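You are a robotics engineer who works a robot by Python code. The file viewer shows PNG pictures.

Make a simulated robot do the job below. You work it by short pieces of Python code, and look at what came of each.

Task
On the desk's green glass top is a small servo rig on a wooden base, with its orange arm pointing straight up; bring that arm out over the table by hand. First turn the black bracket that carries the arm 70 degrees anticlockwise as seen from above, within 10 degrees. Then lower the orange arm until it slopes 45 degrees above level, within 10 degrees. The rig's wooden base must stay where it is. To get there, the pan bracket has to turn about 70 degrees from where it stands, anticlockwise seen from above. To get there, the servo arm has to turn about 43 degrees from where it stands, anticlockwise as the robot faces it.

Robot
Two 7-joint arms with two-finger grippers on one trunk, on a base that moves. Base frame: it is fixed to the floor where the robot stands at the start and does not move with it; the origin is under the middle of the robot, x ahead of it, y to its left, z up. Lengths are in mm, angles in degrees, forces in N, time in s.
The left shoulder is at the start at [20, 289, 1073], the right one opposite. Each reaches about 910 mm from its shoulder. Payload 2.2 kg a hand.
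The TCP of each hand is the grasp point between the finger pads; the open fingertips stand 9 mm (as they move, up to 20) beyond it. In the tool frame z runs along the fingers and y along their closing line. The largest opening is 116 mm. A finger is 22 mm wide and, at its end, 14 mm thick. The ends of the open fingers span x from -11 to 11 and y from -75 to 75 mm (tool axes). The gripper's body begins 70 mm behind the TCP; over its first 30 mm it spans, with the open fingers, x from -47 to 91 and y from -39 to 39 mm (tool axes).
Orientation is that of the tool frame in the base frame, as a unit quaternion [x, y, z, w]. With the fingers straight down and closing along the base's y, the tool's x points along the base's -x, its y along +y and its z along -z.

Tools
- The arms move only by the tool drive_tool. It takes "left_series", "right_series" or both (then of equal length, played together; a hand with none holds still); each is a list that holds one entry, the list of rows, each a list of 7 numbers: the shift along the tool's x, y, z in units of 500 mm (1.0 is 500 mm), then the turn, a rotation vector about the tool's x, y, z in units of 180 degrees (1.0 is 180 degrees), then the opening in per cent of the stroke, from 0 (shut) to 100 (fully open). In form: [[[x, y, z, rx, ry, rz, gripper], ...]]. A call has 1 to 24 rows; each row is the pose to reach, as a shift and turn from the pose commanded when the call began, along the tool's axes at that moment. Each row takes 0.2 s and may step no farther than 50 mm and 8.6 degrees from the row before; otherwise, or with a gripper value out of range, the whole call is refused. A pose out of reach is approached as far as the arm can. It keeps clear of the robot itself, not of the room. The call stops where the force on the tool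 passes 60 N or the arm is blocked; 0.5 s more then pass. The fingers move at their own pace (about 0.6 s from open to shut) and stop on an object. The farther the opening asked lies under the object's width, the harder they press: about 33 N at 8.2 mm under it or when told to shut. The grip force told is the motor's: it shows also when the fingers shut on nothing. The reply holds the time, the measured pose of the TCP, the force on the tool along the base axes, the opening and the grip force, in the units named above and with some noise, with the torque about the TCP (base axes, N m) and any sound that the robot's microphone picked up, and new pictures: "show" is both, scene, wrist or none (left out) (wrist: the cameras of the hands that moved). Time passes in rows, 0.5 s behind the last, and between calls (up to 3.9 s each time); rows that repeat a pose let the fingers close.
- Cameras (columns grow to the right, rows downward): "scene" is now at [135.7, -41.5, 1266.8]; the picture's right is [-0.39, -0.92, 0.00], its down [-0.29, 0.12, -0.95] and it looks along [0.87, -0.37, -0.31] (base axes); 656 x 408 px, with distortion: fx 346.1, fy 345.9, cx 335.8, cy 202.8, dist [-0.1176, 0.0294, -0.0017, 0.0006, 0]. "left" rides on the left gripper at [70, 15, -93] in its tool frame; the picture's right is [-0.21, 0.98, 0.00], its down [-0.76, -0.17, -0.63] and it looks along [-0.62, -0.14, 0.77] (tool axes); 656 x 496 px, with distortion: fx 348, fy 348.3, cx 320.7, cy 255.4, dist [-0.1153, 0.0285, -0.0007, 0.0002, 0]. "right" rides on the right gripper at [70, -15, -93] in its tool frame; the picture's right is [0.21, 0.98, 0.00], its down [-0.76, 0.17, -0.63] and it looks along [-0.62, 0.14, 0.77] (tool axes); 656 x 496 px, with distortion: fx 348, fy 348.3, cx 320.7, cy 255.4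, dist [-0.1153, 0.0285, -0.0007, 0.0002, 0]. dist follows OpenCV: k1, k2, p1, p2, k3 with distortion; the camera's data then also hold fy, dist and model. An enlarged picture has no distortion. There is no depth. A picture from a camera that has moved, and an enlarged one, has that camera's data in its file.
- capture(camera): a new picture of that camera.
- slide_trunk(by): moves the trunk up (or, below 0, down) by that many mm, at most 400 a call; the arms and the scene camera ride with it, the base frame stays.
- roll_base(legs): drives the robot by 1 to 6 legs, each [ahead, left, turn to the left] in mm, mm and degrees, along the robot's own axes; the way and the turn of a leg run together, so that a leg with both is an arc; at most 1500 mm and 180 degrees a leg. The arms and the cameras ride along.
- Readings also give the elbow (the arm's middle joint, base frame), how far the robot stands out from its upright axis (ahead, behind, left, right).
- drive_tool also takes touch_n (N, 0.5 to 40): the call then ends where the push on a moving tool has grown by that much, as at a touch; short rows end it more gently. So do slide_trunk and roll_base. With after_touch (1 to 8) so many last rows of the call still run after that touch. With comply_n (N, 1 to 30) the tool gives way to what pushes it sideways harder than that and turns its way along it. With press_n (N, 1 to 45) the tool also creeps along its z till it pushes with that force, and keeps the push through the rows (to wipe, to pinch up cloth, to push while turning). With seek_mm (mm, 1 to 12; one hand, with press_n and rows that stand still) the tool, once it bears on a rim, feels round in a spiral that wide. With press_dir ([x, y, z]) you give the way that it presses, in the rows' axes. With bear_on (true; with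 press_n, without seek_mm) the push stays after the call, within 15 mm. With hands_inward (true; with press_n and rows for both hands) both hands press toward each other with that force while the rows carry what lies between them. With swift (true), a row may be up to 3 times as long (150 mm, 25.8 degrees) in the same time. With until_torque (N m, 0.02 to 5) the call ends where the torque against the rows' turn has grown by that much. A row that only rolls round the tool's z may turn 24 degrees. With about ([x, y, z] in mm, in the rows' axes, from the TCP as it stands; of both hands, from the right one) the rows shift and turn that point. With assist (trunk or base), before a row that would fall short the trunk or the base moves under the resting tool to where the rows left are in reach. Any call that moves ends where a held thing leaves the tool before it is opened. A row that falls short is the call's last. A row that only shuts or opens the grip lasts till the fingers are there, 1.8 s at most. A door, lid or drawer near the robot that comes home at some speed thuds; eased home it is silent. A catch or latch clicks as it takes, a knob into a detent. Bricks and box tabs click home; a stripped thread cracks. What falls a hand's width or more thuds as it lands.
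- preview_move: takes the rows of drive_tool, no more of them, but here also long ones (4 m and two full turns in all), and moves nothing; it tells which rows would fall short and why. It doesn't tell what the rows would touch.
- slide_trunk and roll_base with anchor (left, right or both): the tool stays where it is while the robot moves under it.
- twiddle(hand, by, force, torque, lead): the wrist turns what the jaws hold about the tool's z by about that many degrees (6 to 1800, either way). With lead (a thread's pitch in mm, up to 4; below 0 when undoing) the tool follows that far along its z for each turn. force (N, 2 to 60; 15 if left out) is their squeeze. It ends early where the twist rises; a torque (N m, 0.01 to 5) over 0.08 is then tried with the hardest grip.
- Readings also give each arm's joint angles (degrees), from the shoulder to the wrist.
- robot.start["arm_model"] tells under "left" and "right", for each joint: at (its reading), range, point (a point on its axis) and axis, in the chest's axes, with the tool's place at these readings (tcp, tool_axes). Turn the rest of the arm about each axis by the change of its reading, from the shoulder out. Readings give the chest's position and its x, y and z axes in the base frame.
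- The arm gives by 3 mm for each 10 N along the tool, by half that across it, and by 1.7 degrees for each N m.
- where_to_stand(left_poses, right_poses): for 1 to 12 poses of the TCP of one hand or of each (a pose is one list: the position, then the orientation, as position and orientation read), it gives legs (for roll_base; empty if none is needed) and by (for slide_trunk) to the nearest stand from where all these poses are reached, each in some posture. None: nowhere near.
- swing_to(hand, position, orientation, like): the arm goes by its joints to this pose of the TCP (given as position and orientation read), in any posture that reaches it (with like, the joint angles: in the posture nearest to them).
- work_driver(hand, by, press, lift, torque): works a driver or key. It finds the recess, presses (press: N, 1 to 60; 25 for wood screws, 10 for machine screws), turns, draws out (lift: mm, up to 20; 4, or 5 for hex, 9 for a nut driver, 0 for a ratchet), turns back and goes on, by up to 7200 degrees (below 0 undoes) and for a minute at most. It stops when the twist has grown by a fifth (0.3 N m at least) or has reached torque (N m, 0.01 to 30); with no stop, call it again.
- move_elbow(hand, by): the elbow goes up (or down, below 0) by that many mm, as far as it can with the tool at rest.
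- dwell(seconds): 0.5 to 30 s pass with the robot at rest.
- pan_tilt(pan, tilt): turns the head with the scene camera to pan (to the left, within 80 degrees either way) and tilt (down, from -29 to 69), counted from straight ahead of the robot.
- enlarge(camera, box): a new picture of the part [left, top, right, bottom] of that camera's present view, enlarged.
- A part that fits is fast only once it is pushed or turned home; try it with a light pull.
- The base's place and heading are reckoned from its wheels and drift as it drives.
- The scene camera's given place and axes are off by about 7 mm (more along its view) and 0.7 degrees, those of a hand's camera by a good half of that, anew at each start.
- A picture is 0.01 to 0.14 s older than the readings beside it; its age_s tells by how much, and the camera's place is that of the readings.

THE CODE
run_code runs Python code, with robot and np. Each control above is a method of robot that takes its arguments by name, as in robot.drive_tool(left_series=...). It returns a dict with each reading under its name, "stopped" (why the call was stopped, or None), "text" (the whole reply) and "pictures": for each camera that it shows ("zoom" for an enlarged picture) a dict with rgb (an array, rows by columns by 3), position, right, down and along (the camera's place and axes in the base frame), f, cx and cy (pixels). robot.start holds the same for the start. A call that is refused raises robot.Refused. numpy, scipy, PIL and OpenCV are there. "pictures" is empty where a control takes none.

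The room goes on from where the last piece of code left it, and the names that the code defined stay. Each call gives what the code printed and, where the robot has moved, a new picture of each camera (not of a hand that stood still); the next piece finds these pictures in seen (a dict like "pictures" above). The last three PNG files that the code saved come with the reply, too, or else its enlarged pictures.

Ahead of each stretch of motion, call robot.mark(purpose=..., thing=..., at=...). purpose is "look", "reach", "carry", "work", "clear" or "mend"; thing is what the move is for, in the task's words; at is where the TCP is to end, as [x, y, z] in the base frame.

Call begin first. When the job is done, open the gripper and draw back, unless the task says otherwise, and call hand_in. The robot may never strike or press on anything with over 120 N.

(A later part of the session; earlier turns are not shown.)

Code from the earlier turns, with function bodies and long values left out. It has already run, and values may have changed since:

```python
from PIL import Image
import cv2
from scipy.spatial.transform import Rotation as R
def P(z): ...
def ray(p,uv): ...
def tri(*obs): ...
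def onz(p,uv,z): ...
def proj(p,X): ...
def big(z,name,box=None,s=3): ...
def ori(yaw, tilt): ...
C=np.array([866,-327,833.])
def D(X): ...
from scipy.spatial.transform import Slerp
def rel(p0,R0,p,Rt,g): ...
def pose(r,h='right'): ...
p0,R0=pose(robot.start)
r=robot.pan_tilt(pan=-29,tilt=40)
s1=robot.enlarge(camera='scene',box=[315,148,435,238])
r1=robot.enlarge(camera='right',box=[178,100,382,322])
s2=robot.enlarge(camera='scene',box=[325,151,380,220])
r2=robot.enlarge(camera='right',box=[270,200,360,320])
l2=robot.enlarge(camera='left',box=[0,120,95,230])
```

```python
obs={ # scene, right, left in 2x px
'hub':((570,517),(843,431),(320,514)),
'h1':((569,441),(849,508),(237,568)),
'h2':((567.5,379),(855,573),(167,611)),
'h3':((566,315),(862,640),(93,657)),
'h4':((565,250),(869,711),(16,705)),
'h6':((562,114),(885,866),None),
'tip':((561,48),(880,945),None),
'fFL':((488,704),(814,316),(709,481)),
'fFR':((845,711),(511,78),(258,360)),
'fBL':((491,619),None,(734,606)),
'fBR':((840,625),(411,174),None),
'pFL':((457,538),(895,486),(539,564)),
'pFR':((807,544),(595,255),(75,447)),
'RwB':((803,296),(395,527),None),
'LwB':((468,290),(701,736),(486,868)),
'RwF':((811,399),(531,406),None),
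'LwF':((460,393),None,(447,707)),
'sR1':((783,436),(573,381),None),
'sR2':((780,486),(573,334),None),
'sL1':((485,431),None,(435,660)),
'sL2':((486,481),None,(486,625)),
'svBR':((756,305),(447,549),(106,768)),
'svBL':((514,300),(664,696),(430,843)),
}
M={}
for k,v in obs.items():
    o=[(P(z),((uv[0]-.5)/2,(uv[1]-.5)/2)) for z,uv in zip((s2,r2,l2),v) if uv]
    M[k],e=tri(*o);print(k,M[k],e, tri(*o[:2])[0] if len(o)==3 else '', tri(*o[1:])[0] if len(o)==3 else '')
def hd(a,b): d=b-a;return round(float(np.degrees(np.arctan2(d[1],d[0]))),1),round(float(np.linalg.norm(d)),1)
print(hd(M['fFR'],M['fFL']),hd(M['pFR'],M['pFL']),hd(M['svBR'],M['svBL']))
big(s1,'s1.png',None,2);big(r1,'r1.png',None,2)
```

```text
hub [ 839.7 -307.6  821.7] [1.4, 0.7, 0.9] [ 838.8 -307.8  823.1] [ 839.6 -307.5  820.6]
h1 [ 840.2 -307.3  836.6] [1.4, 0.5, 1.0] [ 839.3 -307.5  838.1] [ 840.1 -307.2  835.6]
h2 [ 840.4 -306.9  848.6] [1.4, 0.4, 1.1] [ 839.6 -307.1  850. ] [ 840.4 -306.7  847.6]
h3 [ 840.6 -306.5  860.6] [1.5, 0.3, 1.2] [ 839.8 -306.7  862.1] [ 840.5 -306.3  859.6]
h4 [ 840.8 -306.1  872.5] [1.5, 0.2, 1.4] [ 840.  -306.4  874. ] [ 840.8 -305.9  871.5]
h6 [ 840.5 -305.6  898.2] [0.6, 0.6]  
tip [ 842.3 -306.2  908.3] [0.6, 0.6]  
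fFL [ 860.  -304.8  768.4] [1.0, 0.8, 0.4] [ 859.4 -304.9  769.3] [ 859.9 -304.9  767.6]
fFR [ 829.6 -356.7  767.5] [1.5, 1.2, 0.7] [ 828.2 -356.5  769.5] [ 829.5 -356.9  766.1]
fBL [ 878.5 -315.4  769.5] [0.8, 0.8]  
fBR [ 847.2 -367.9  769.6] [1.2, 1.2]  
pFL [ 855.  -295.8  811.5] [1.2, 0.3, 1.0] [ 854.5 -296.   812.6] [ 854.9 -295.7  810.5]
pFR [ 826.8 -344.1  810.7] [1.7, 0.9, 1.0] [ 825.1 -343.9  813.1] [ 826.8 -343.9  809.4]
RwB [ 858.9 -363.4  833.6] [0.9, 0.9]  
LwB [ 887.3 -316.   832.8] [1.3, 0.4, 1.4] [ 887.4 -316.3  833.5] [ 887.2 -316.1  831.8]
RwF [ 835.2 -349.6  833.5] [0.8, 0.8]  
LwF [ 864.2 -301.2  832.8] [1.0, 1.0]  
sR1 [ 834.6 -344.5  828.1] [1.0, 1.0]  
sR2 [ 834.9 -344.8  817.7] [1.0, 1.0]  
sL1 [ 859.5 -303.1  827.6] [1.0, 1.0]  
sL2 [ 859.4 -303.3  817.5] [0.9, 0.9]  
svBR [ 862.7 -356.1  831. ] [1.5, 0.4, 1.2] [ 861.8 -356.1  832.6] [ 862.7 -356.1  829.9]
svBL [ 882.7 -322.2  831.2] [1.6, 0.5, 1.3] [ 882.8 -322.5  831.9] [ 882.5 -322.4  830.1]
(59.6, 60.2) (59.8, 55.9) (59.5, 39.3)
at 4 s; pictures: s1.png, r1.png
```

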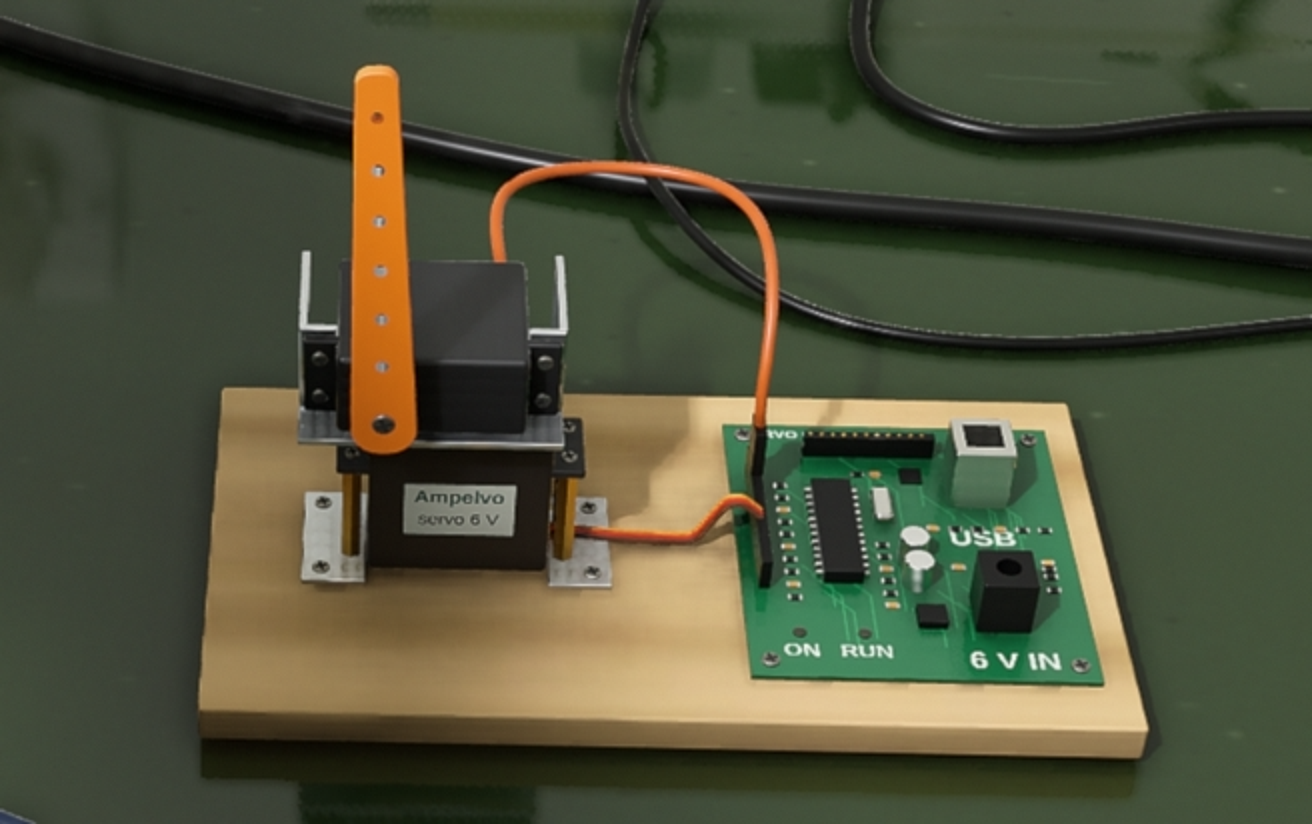

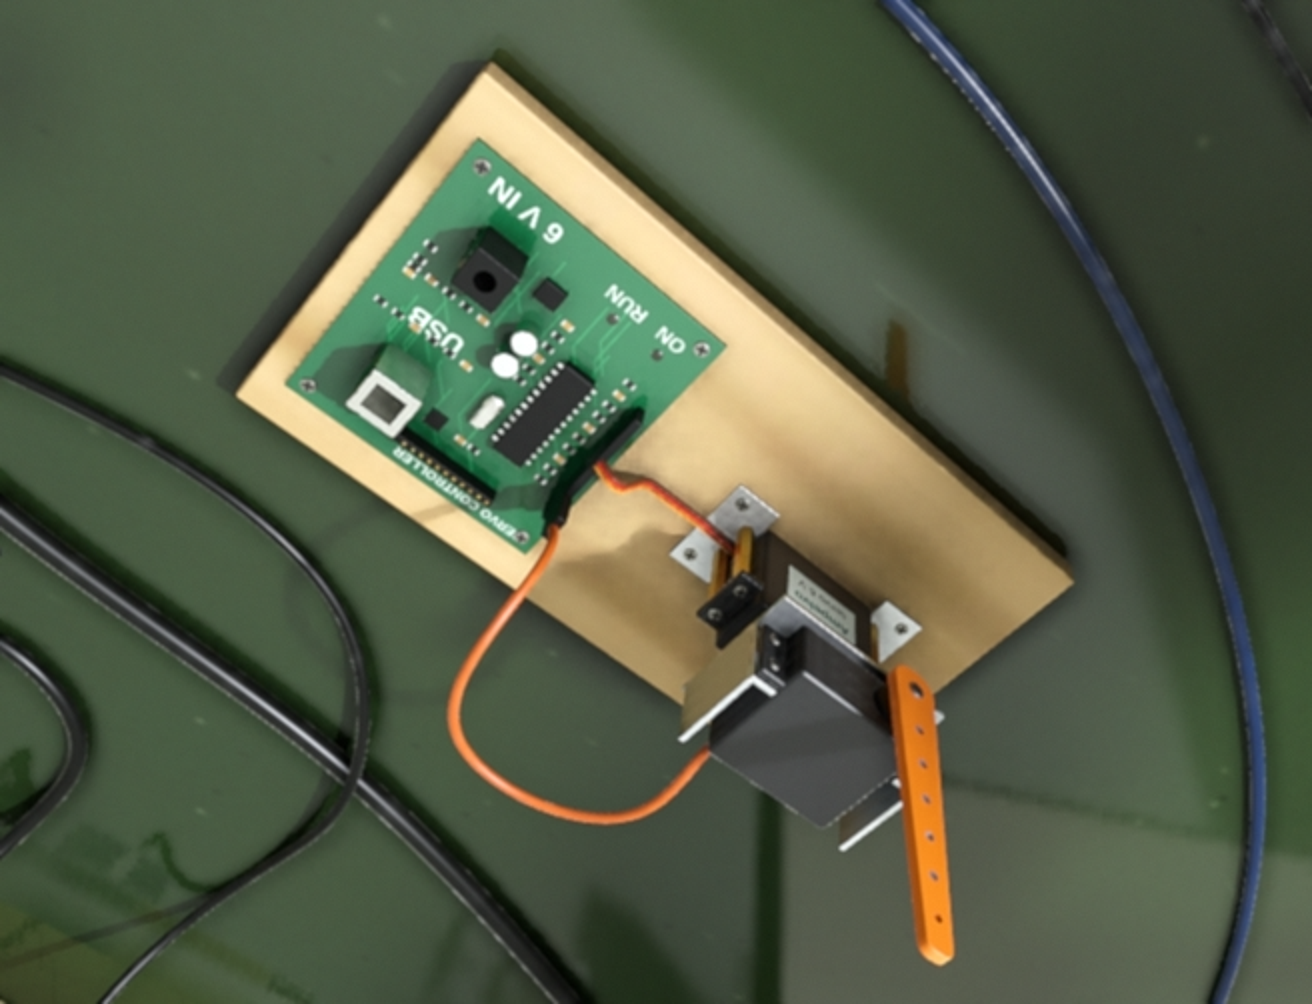

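```python
YAW0=-30.3
def vw(yaw):
    a=np.radians(yaw);return np.array([np.cos(a),np.sin(a),0]),np.array([-np.sin(a),np.cos(a),0])
v0,w0=vw(YAW0);Z=np.array([0,0,1.])
F=np.mean([M[k] for k in('fFL','fFR','fBL','fBR')],0);F[2]=0
L={k:np.array([(X-F)@v0,(X-F)@w0,X[2]]) for k,X in M.items()}
for k in L: print(k,L[k])
TILT=15
G=F+10*v0+7.3*w0+835*Z;RG=ori(YAW0,TILT)
p0,R0=pose(r)
pre=G+95*Z
def ease(t): return t*t*(3-2*t)
def bez(pts,t):
    pts=[np.array(p,float) for p in pts]
    while len(pts)>1: pts=[a+(b-a)*t for a,b in zip(pts,pts[1:])]
    return pts[0]
sl=Slerp([0,1],R.concatenate([R0,RG]));N=10
rows=[rel(p0,R0,bez([p0,pre+[-25,-3,55],pre],ease(i/N)),sl(ease(i/N)),100-30*min(1,i/6)) for i in range(1,N+1)]
print(robot.preview_move(right_series=[rows])['text'])
robot.mark(purpose='reach',thing='black bracket',at=[float(a) for a in G])
r=robot.drive_tool(right_series=[rows]);print(r['text']);print(pre,RG.as_quat().round(3).tolist())
cmd=(pre.copy(),RG)
```

```text
hub [-26.6  17.5 821.7]
h1 [-26.4  18.  836.6]
h2 [-26.4  18.5 848.6]
h3 [-26.4  19.  860.6]
h4 [-26.4  19.4 872.5]
h6 [-27.   19.7 898.2]
tip [-25.1  20.1 908.3]
fFL [-10.5  30.2 768.4]
fFR [-10.6 -30.  767.5]
fBL [ 10.8  30.5 769.5]
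fBR [ 10.3 -30.7 769.6]
pFL [-19.4  35.5 811.5]
pFR [-19.4 -20.4 810.7]
RwB [ 18.1 -20.9 833.6]
LwB [ 18.7  34.3 832.8]
RwF [ -9.3 -21.  833.5]
LwF [ -8.7  35.5 832.8]
sR1 [-12.4 -16.9 828.1]
sR2 [-12.  -16.9 817.7]
sL1 [-11.8  31.5 827.6]
sL2 [-11.8  31.2 817.5]
svBR [ 17.7 -12.7 831. ]
svBL [ 17.9  26.6 831.2]
every row is in reach
time: 6.8
left_position: [826.6, 65.3, 1075.6]
left_orientation: [0.001, 1.0, 0.001, -0.001]
left_wrist_force: [-0.1, 0.5, 0.0]
left_moment: [0.01, -0.01, -0.04]
left_width: 114.3
left_gripper_force: 0.1
left_joint angles: [145.3, -6.7, 28.3, 73.0, -11.3, -73.3, 30.3]
left_elbow: [534.9, 227.9, 1353.4]
right_position: [866.1, -335.1, 931.6]
right_orientation: [0.26, 0.957, 0.033, -0.126]
right_wrist_force: [-0.4, -0.9, -0.3]
right_moment: [0.0, 0.04, -0.02]
right_width: 79.2
right_gripper_force: 0.0
right_joint angles: [128.9, -0.4, -12.3, 70.0, 15.8, -74.2, 15.4]
right_elbow: [608.2, -293.5, 1276.1]
right joints allow a turn about the tool's z of: [180.0, -220.0]
trunk travel left (down, up): [-216.0, 274.0]
robot x, y, heading: [284.6, 1.6, -0.3]
stands out: [683.0, 309.0, 351.0, 410.0]
chest position: [291.2, -3.4, 1073.2]
chest axes: [[1.0, -0.001, -0.0047], [0.0011, 1.0, 0.0012], [0.0047, -0.0012, 1.0]]
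head pan, tilt: [-28.9, 40.1]
[ 866.1 -335.   930. ] [0.259, 0.957, 0.034, -0.126]
at 7 s; pictures: scene, right
```

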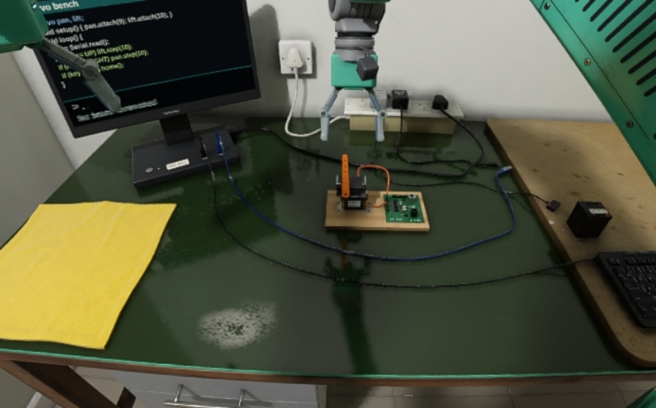

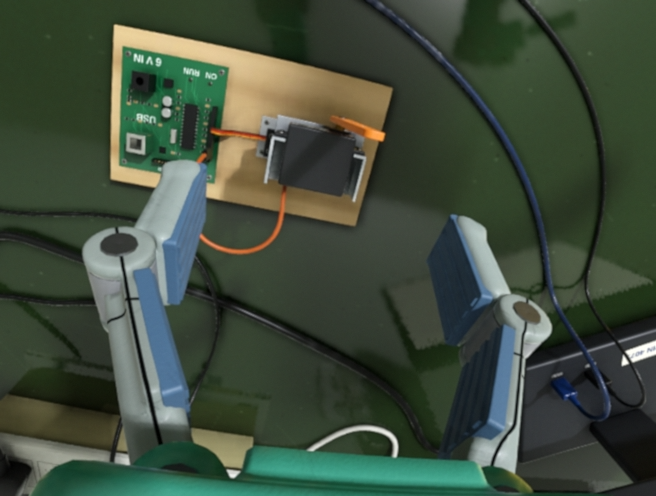

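```python
from PIL import ImageDraw
def overlay(p,pts,name,s=2):
    im=Image.fromarray(p['rgb']);im=im.resize((im.width*s,im.height*s),Image.BICUBIC);d=ImageDraw.Draw(im)
    for X,c in pts:
        u,v=proj(p,X)[0]*s+(s-1)/2;d.ellipse([u-3,v-3,u+3,v+3],outline=c)
    im.save(name)
pm,Rm=pose(r);W=r['right_width']
tips=[(pm+Rm.apply([x,sy*W/2,zz]),'cyan') for x in(-11,11) for sy in(-1,1) for zz in (0,16)]
mp=[(X,'red') for X in M.values()]
r3=robot.enlarge(camera='right',box=[240,90,400,215])
s3=robot.enlarge(camera='scene',box=[300,45,410,220])
overlay(P(r3),mp,'a.png');overlay(P(s3),mp+tips,'b.png');overlay(seen['right'],mp+tips,'c.png')
rfull3=seen['right']
```

```text
at 7 s; pictures: a.png, b.png, c.png
```

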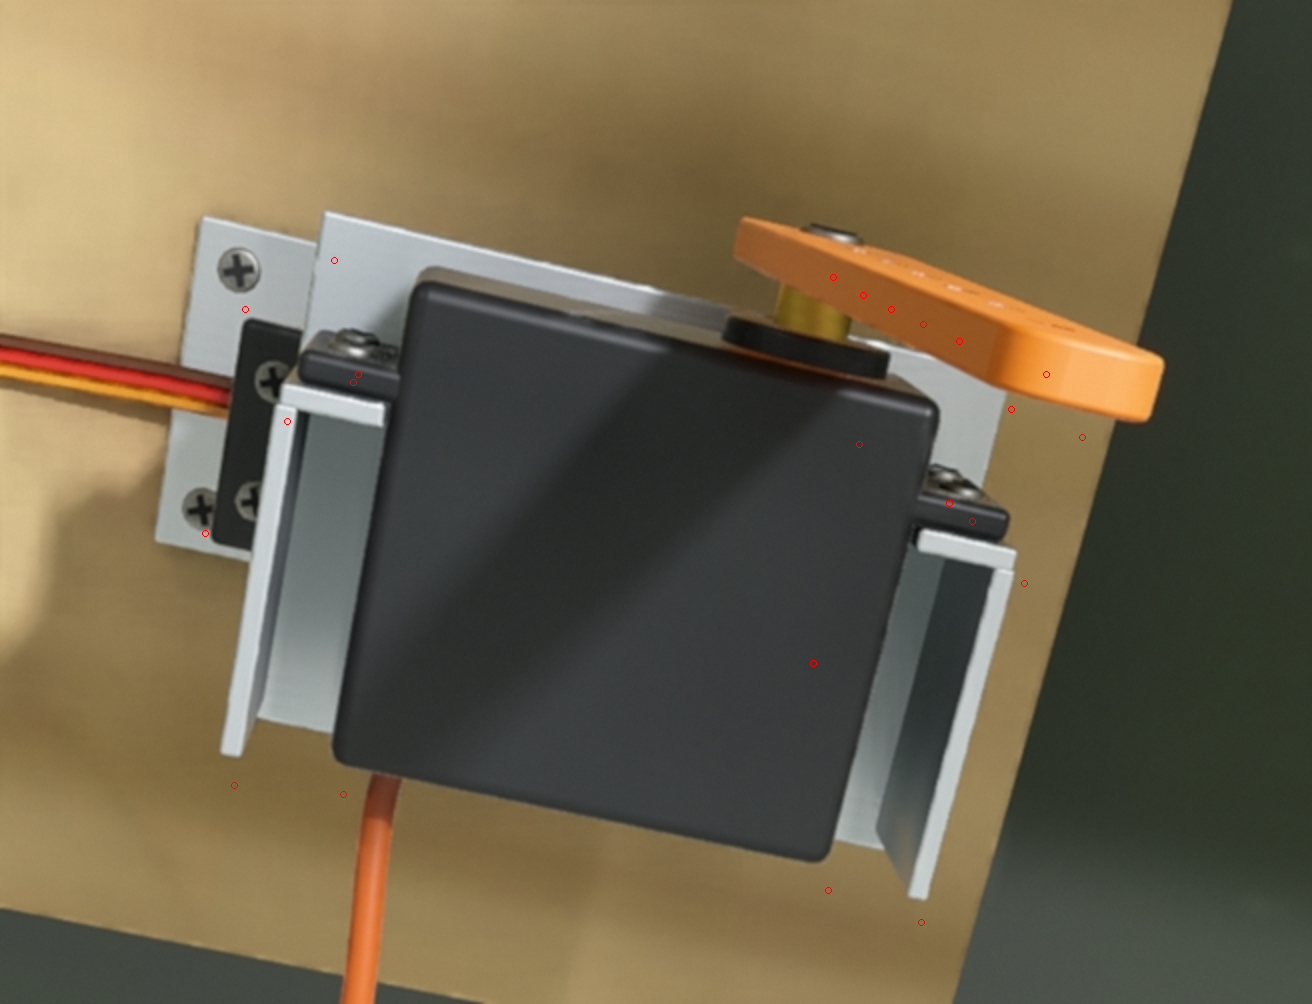

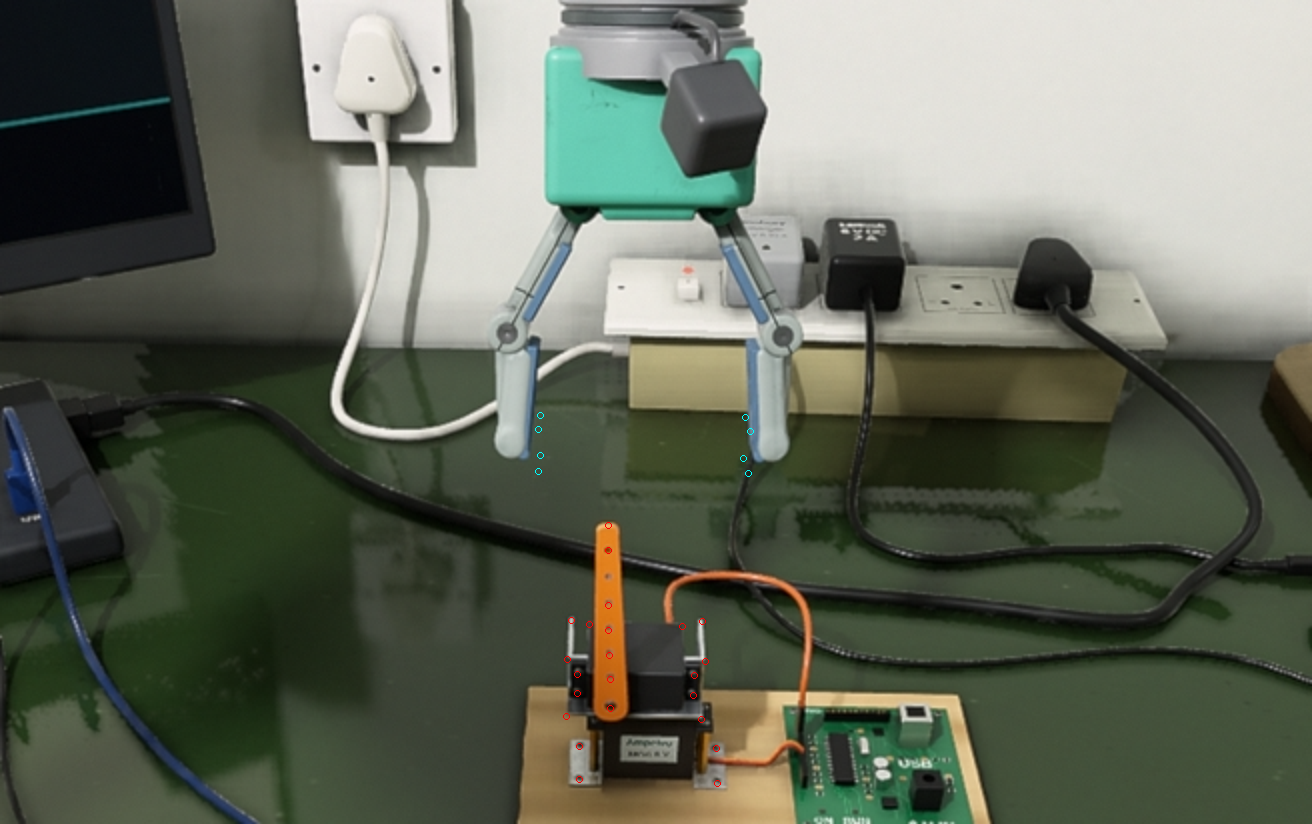

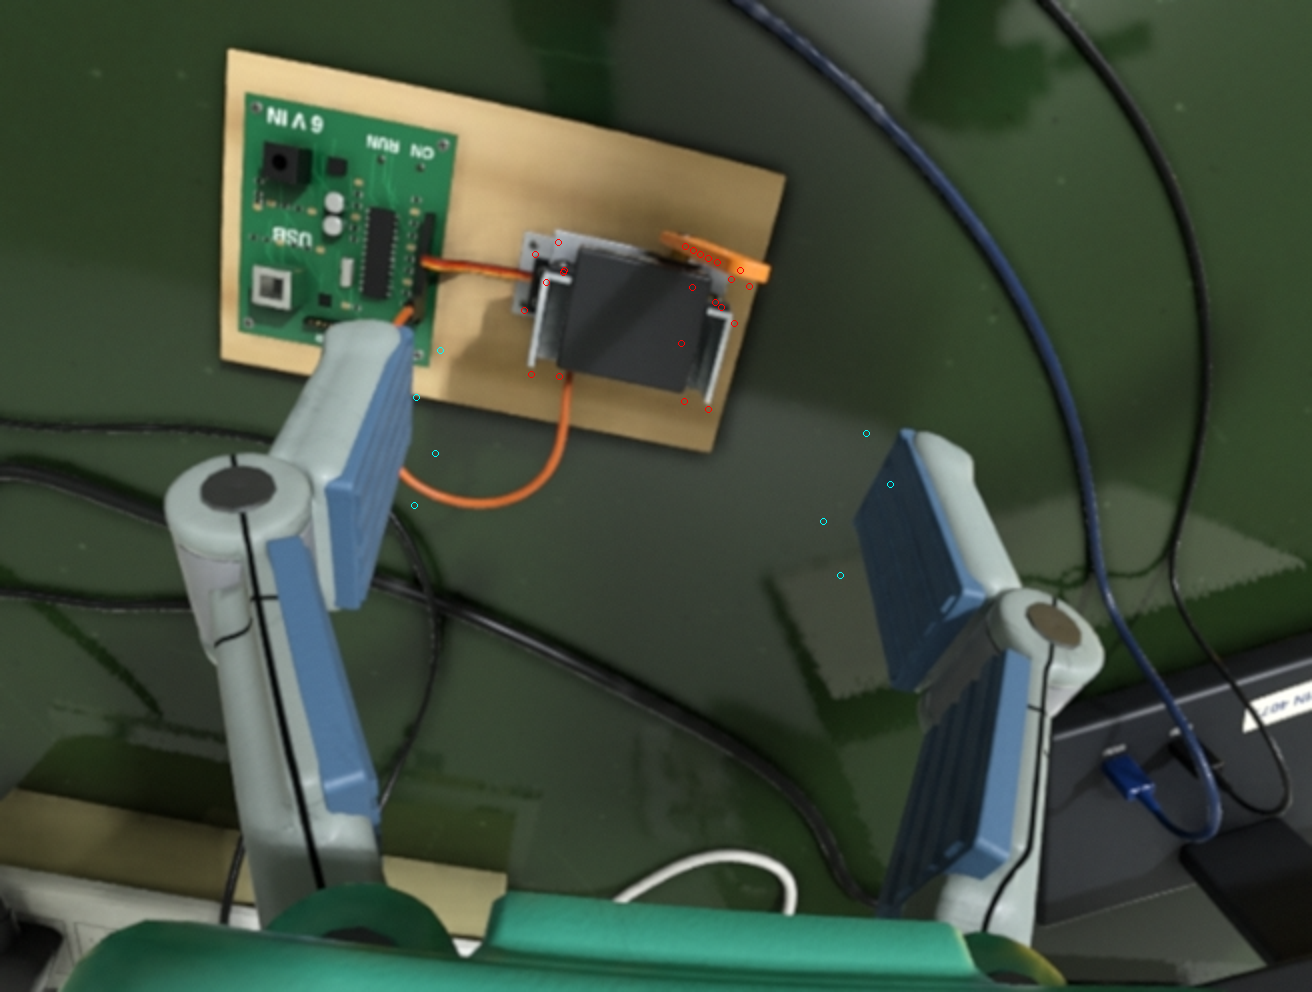

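```python
G=F+9*v0+7.0*w0+834*Z
N=7;p0,R0=cmd;p0=p0+[0,0,1.0]
rows=[rel(p0,R0,p0+(G-p0)*ease(i/N),RG,70-10*ease(i/N)) for i in range(1,N+1)]
robot.mark(purpose='reach',thing='black bracket',at=[float(a) for a in G])
r=robot.drive_tool(right_series=[rows]);cmd=(G.copy(),RG)
def show(r):
    for k in ('stopped','time','right_position','right_orientation','right_wrist_force','right_moment','right_width','right_gripper_force','right_joint angles'): print(k,np.array(r[k]).tolist())
    y=R.from_quat(r['right_orientation']).apply([0,1,0]);print('yaw',np.degrees(np.arctan2(y[1],y[0]))-90)
    print([ln for ln in r['text'].split('\n') if not ln.startswith(('left_','right_','chest','head','stands','robot x','trunk','time'))])
show(r);print(G)
r4=robot.enlarge(camera='right',box=[170,130,500,380])
s4=robot.enlarge(camera='scene',box=[315,120,395,235])
big(r4,'a.png',None,2);big(s4,'b.png',None,2)
```

```text
stopped None
time 8.8
right_position [866.2, -332.8, 834.5]
right_orientation [0.26, 0.957, 0.033, -0.126]
right_wrist_force [-0.3, -1.4, -0.1]
right_moment [0.0, 0.02, 0.02]
right_width 67.3
right_gripper_force 0.0
right_joint angles [120.4, 0.4, -10.8, 70.9, 16.4, -64.7, 14.4]
yaw -30.381020576951734
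["right joints allow a turn about the tool's z of: [180.0, -220.0]"]
[ 865.1 -334.7  834. ]
at 9 s; pictures: scene, right, a.png, b.png
```

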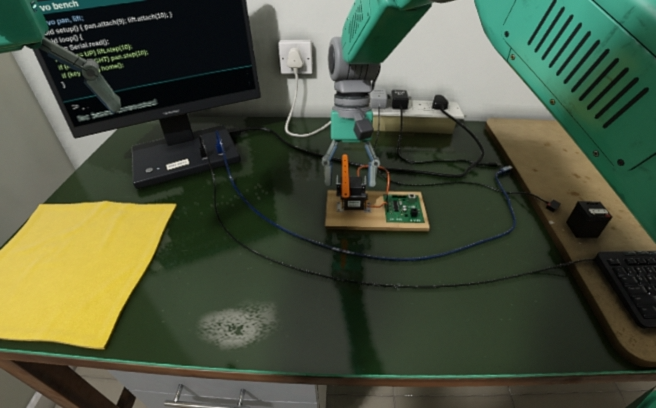

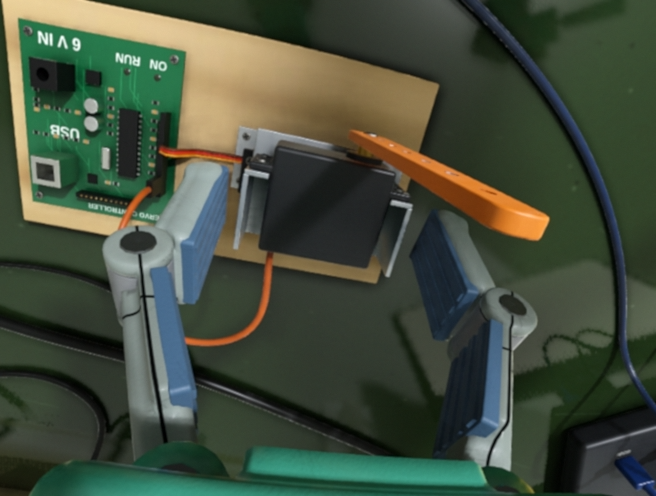

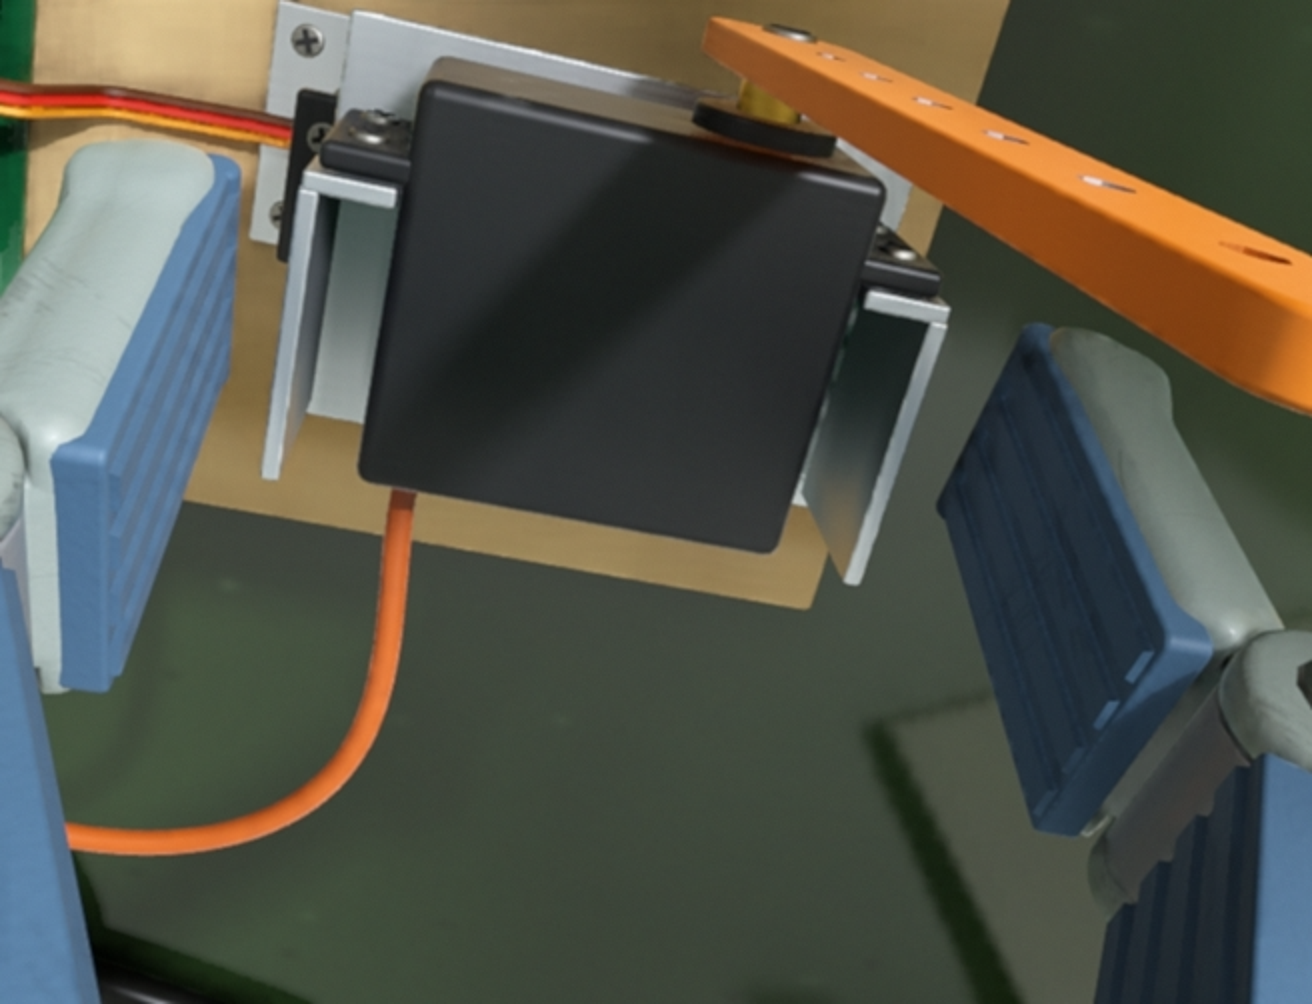

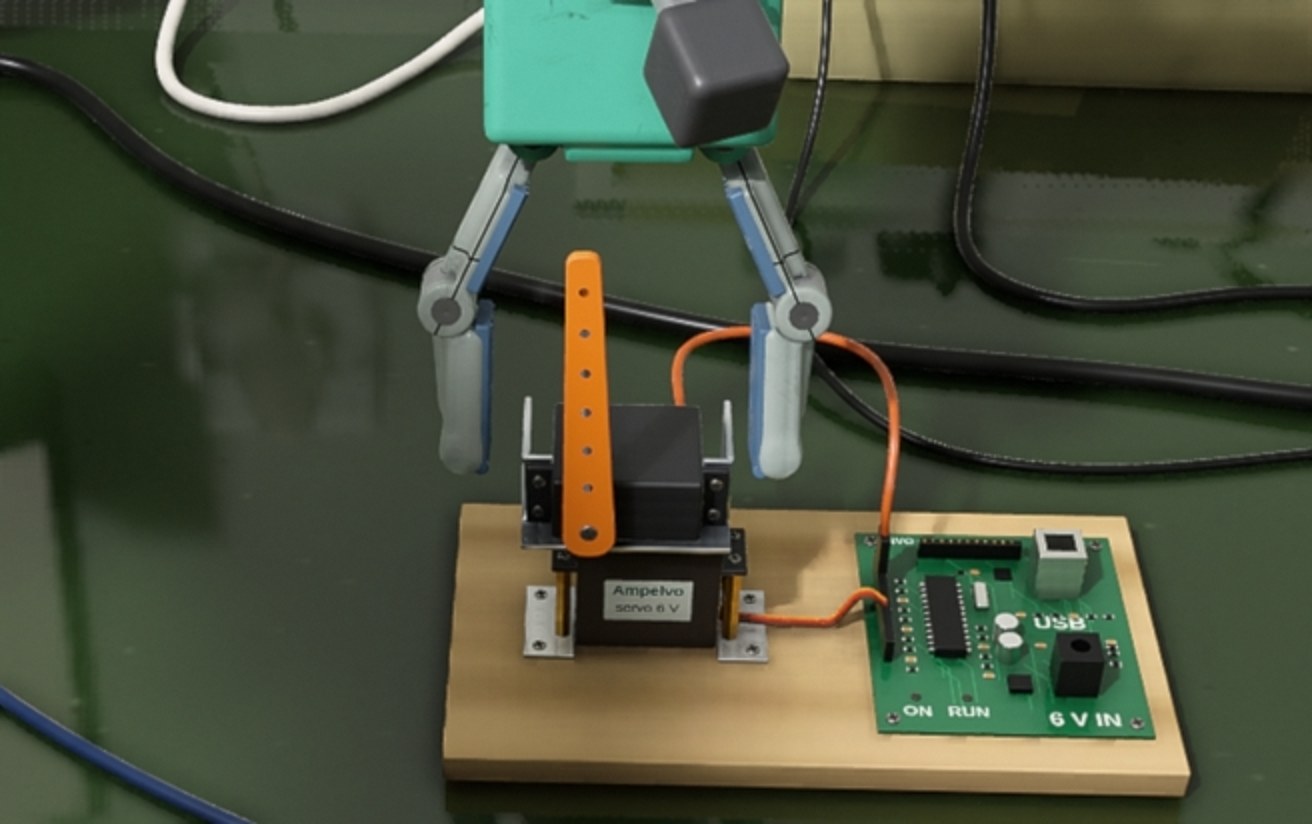

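```python
def h2(uv): return ((uv[0]-.5)/2,(uv[1]-.5)/2)
def loc(X): return np.array([(X-F)@v0,(X-F)@w0,X[2]])
for k,(a,b) in {'Rtip':((755,476),(235,160)),'Ltip':((487,472),(1028,327)),'RpadTop':((751,309),(103,452)),'LpadTop':((493,306),(1167,630)),'RwF':((735,461),(307,170)),'LwF':((521,458),(948,310)),'RwB':((727,401),(271,477)),'LwB':((528,397),(853,582)),'hub':((588,533),(789,32)),'h6':((583,292),(1255,252)),'fFR':((752,649),(307,40))}.items():
    X,e=tri((P(s4),h2(a)),(P(r4),h2(b)));print(k,loc(X),e)
print(loc(pose(r)[0]))
for z in (r4,s4): print(z.get('right_position'))
```

```text
Rtip [-11.1 -26.4 831.2] [0.1, 0.1]
Ltip [-10.1  44.7 830.5] [0.1, 0.1]
RpadTop [ -5.7 -22.8 880.5] [0.2, 0.2]
LpadTop [ -2.   41.6 875.9] [2.1, 2.1]
RwF [-12.8 -20.2 837.3] [0.5, 0.5]
LwF [-11.3  35.3 836. ] [0.3, 0.3]
RwB [ 14.  -19.7 837.3] [0.1, 0.1]
LwB [ 15.1  34.1 836.9] [0.1, 0.1]
hub [-30.   17.6 826.1] [0.1, 0.1]
h6 [-29.7  20.2 900.5] [0.2, 0.2]
fFR [-14.7 -29.1 773.1] [0.0, 0.0]
[  9.    9.2 834.5]
None
None
at 9 s; pictures: none, as the robot has not moved
```

```python
def onplane(p,uv,X0,nn):
    o,d=ray(p,uv);return o+d*((X0-o)@nn)/(d@nn)
for uv in [(1028,327),(938,505),(1165,645),(1035,828)]: print(loc(onplane(P(r4),h2(uv),F+43.5*w0,w0)))
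p0=pose(r)[0];R0=RG
G=p0-1.7*w0-4*Z+1.0*v0
rows=[rel(p0,R0,p0+(G-p0)*t,RG,g) for t,g in ((0.6,60),(1,57),(1,52),(1,47),(1,45))]
robot.mark(purpose='reach',thing='black bracket',at=[float(a) for a in G])
r=robot.drive_tool(right_series=[rows]);cmd=(G.copy(),RG);show(r);print(G,loc(G))
r5=robot.enlarge(camera='right',box=[170,130,500,380])
s5=robot.enlarge(camera='scene',box=[315,120,395,235])
big(r5,'a.png',None,2);big(s5,'b.png',None,2)
```

```text
[-10.7  43.5 833.4]
[  9.6  43.5 827.5]
[  0.3  43.5 870.1]
[ 20.1  43.5 864.5]
stopped None
time 10.8
right_position [864.7, -335.5, 831.8]
right_orientation [0.259, 0.957, 0.033, -0.125]
right_wrist_force [1.3, 0.8, 0.0]
right_moment [-0.16, -0.09, 0.0]
right_width 54.0
right_gripper_force 12.5
right_joint angles [120.4, 0.7, -10.8, 71.6, 16.4, -63.7, 14.0]
yaw -30.2753494387404
["right joints allow a turn about the tool's z of: [180.0, -220.0]"]
[ 866.2 -334.8  830.5] [ 10.    7.5 830.5]
at 11 s; pictures: scene, right, a.png, b.png
```

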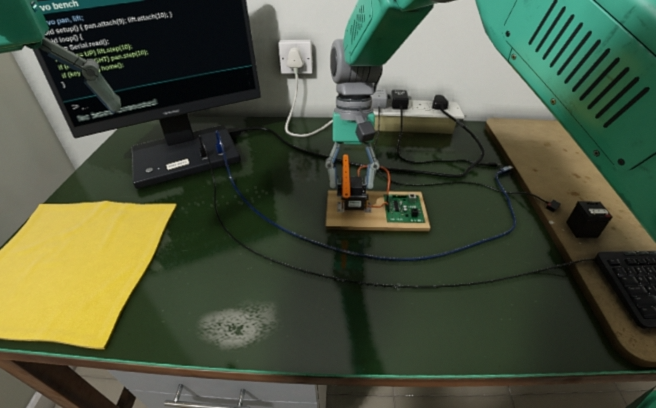

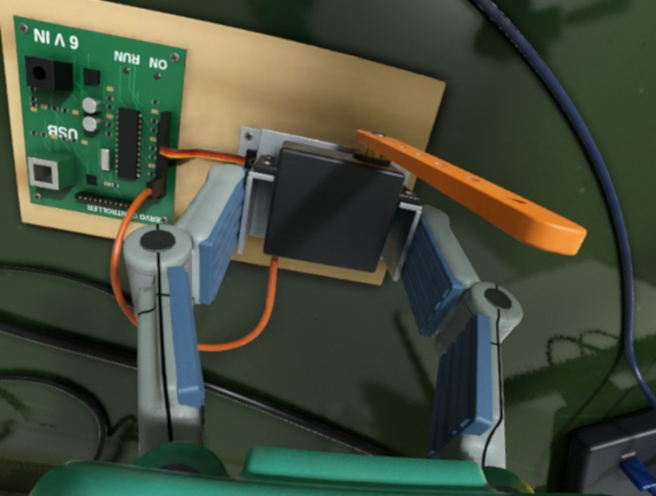

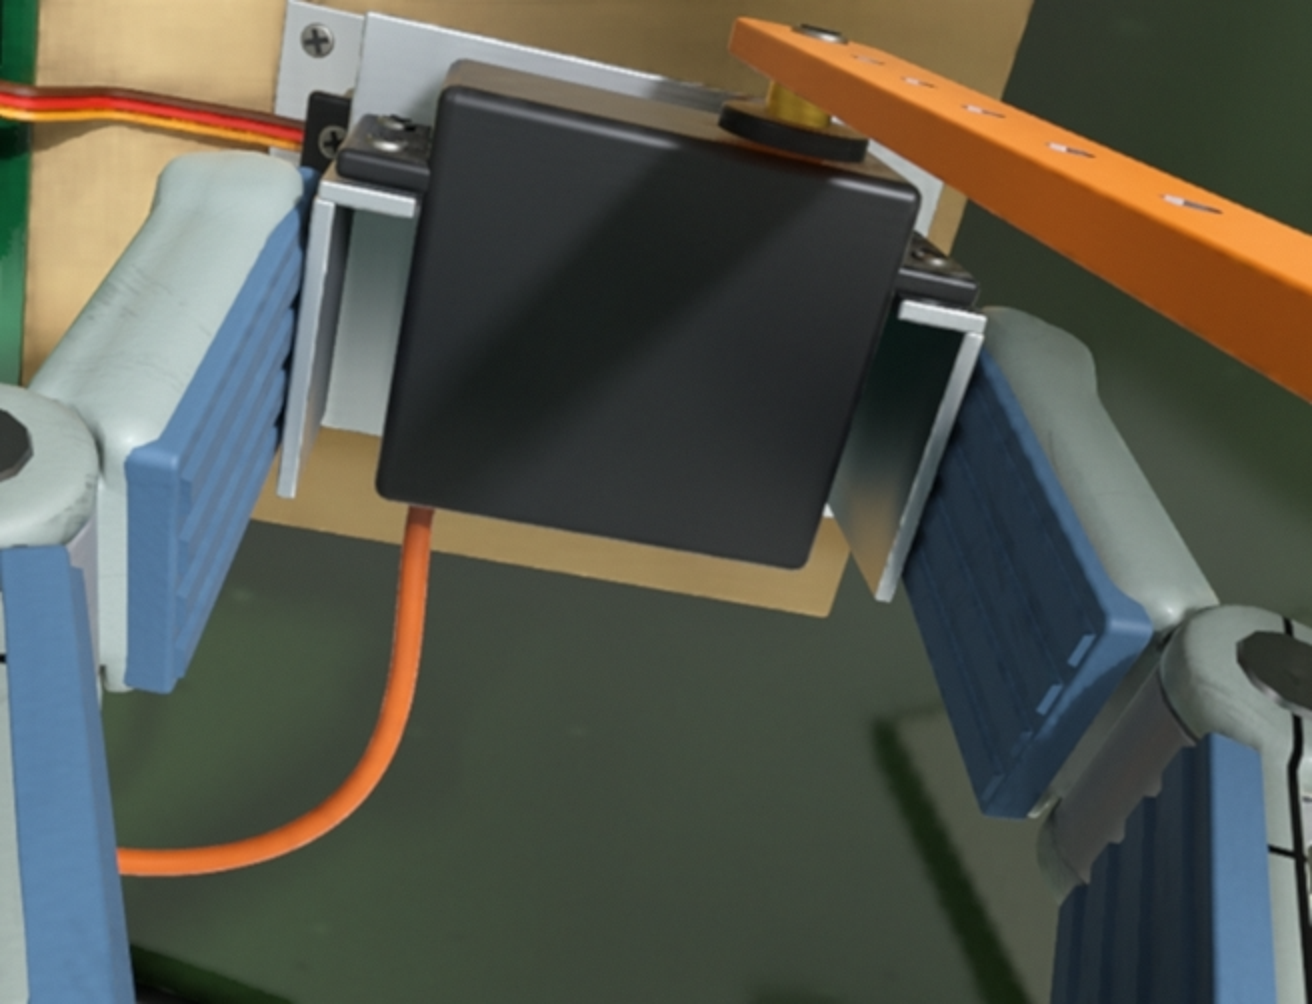

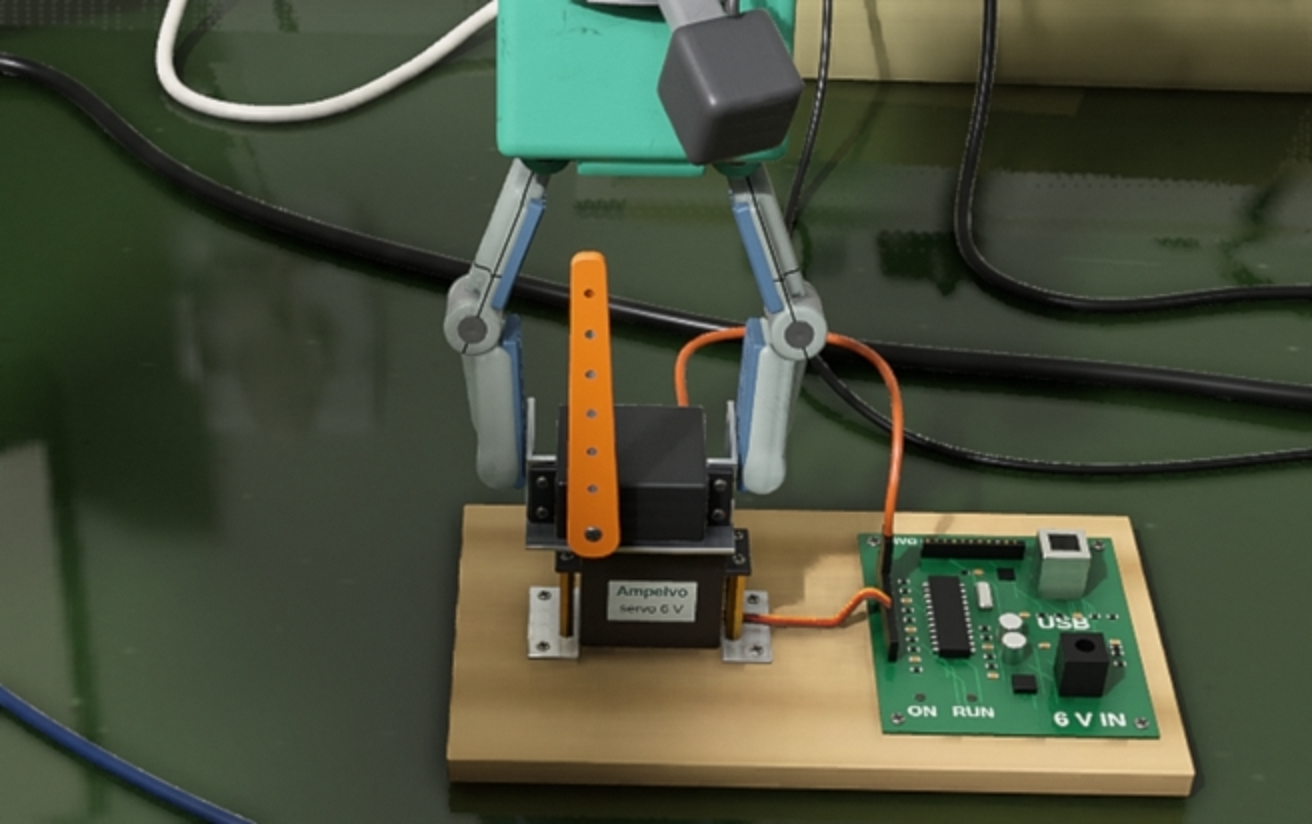

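```python
def rect(p,z=768.,s=3):
    # top view in rig axes: columns = -w, rows = -v
    ws=np.arange(90,-170,-1/s);vs=np.arange(80,-90,-1/s);Wg,Vg=np.meshgrid(ws,vs)
    X=F+Wg.reshape(-1,1)*w0+Vg.reshape(-1,1)*v0+z*Z
    uv=proj(p,X).astype(np.float32)
    return cv2.remap(p['rgb'],uv[:,0].reshape(Wg.shape),uv[:,1].reshape(Wg.shape),cv2.INTER_CUBIC)
def track(pa,pb,uv,h=12,sr=40):
    a=cv2.cvtColor(pa['rgb'],cv2.COLOR_RGB2GRAY);b=cv2.cvtColor(pb['rgb'],cv2.COLOR_RGB2GRAY)
    a=cv2.copyMakeBorder(a,60,60,60,60,cv2.BORDER_REPLICATE);b=cv2.copyMakeBorder(b,60,60,60,60,cv2.BORDER_REPLICATE)
    u,v=int(uv[0])+60,int(uv[1])+60
    m=cv2.matchTemplate(b[v-h-sr:v+h+sr+1,u-h-sr:u+h+sr+1],a[v-h:v+h+1,u-h:u+h+1],cv2.TM_CCOEFF_NORMED)
    _,q,_,(x,y)=cv2.minMaxLoc(m);return np.array([uv[0]+x-sr,uv[1]+y-sr]),q
def basecheck(s):
    for k,uv in {'FL':(222,381),'FR':(594,389),'BL':(230,253),'BR':(563,259),'pcbFR':(568,361),'ref':(45,30)}.items():
        uv2,q=track(P(s4),P(s),uv);d=loc(onz(P(s4),uv2,768))-loc(onz(P(s4),uv,768));print(k,d[:2],round(q,2),end=' | ')
    print()
AX=cmd[0]-7*v0+1.3*w0
G0=cmd[0].copy()
def panpose(a,dz=0):
    Q=R.from_euler('z',a,degrees=True);return AX+Q.apply(G0-AX)+dz*Z,Q*RG
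rows=[rel(*cmd,*panpose(a),45) for a in (1.5,4,7)]
robot.mark(purpose='work',thing='black bracket',at=[float(a) for a in panpose(70)[0]])
r=robot.drive_tool(right_series=[rows]);cmd=panpose(7);show(r);print(cmd[0])
s6=robot.enlarge(camera='scene',box=[315,120,395,235]);big(s6,'b.png',None,2)
basecheck(s5);basecheck(s6)
```

```text
stopped None
time 11.7
right_position [864.5, -334.5, 833.2]
right_orientation [0.2, 0.971, 0.026, -0.126]
right_wrist_force [-1.7, -0.7, 2.8]
right_moment [-0.04, -0.03, 0.02]
right_width 54.0
right_gripper_force 12.2
right_joint angles [119.9, 0.6, -9.9, 70.5, 13.8, -64.6, 9.2]
yaw -23.277941857553543
["right joints allow a turn about the tool's z of: [180.0, -210.0]"]
[ 866.7 -334.1  830.5]
FL [-0.7 -1.1] 0.99 | FR [ 0.  -1.1] 1.0 | BL [-0.9 -1.2] 0.97 | BR [ 0.  -1.2] 0.99 | pcbFR [ 0.  -1.1] 0.99 | ref [1.6 1. ] 0.94 | 
FL [-0.7 -1.6] 0.98 | FR [ 0.  -1.1] 0.99 | BL [-1.  -0.6] 0.97 | BR [ 0.  -0.6] 1.0 | pcbFR [ 0.  -1.1] 0.97 | ref [0. 0.] 0.94 |
at 12 s; pictures: scene, right, b.png
```

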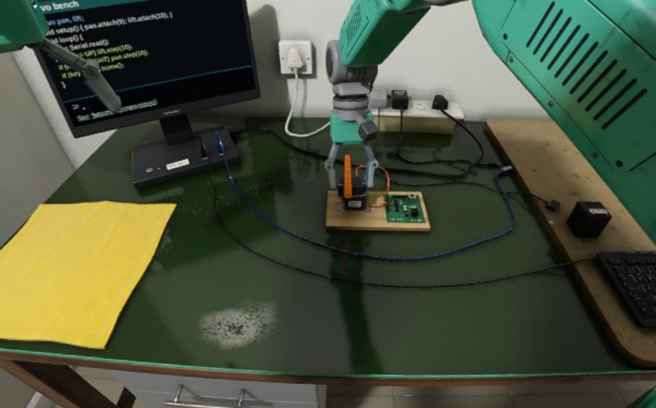

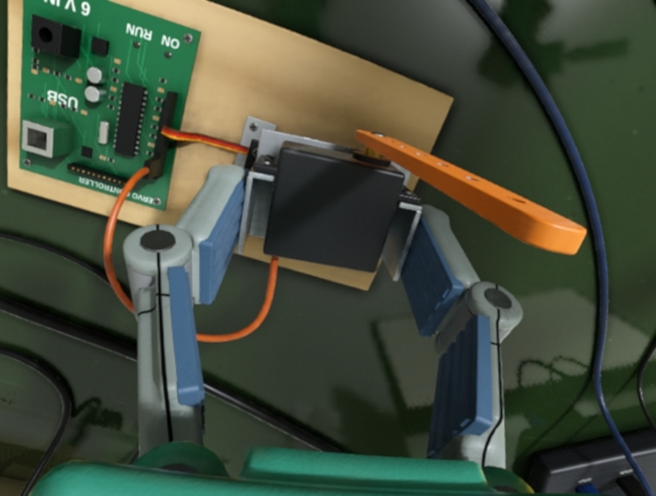

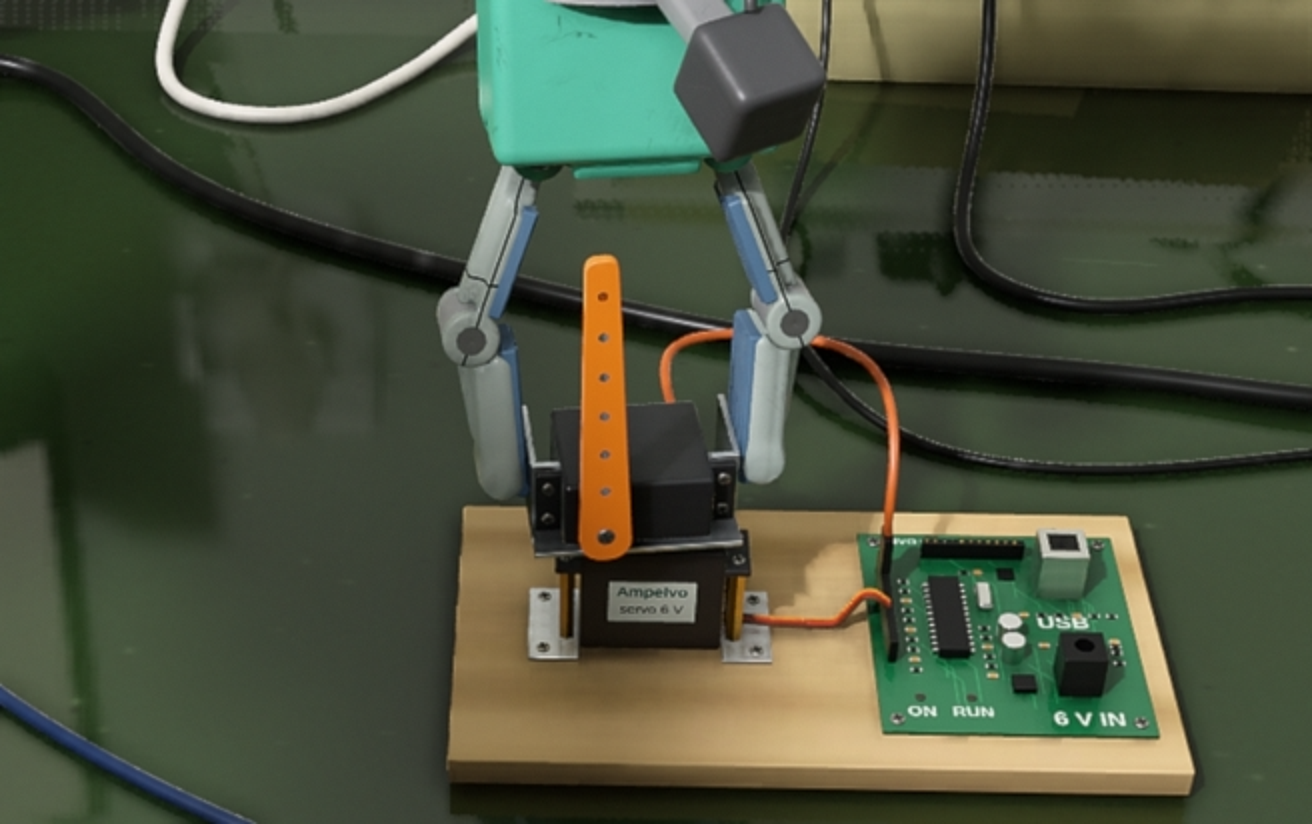

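```python
rows=[rel(*cmd,*panpose(a,-0.4),45) for a in (10,15,21,27,33,38,42)]
r=robot.drive_tool(right_series=[rows]);cmd=panpose(42,-0.4);show(r);print(cmd[0])
s7=robot.enlarge(camera='scene',box=[315,120,395,235]);big(s7,'b.png',None,2)
basecheck(s7)
```

```text
stopped None
time 13.4
right_position [866.2, -330.7, 832.0]
right_orientation [-0.1, 0.987, -0.013, -0.128]
right_wrist_force [-2.8, -0.4, 2.7]
right_moment [-0.02, 0.08, 0.0]
right_width 54.0
right_gripper_force 12.7
right_joint angles [119.6, -1.3, -6.6, 69.4, 2.9, -64.6, -16.1]
yaw 11.571063836096101
["right joints allow a turn about the tool's z of: [210.0, -180.0]"]
[ 867.9 -330.   830.1]
FL [-0.7 -1.6] 0.99 | FR [ 0.8 -1.2] 0.99 | BL [-1.  -0.6] 0.89 | BR [ 0.  -0.6] 1.0 | pcbFR [ 0.  -1.1] 0.94 | ref [0. 0.] 0.94 |
at 13 s; pictures: scene, right, b.png
```

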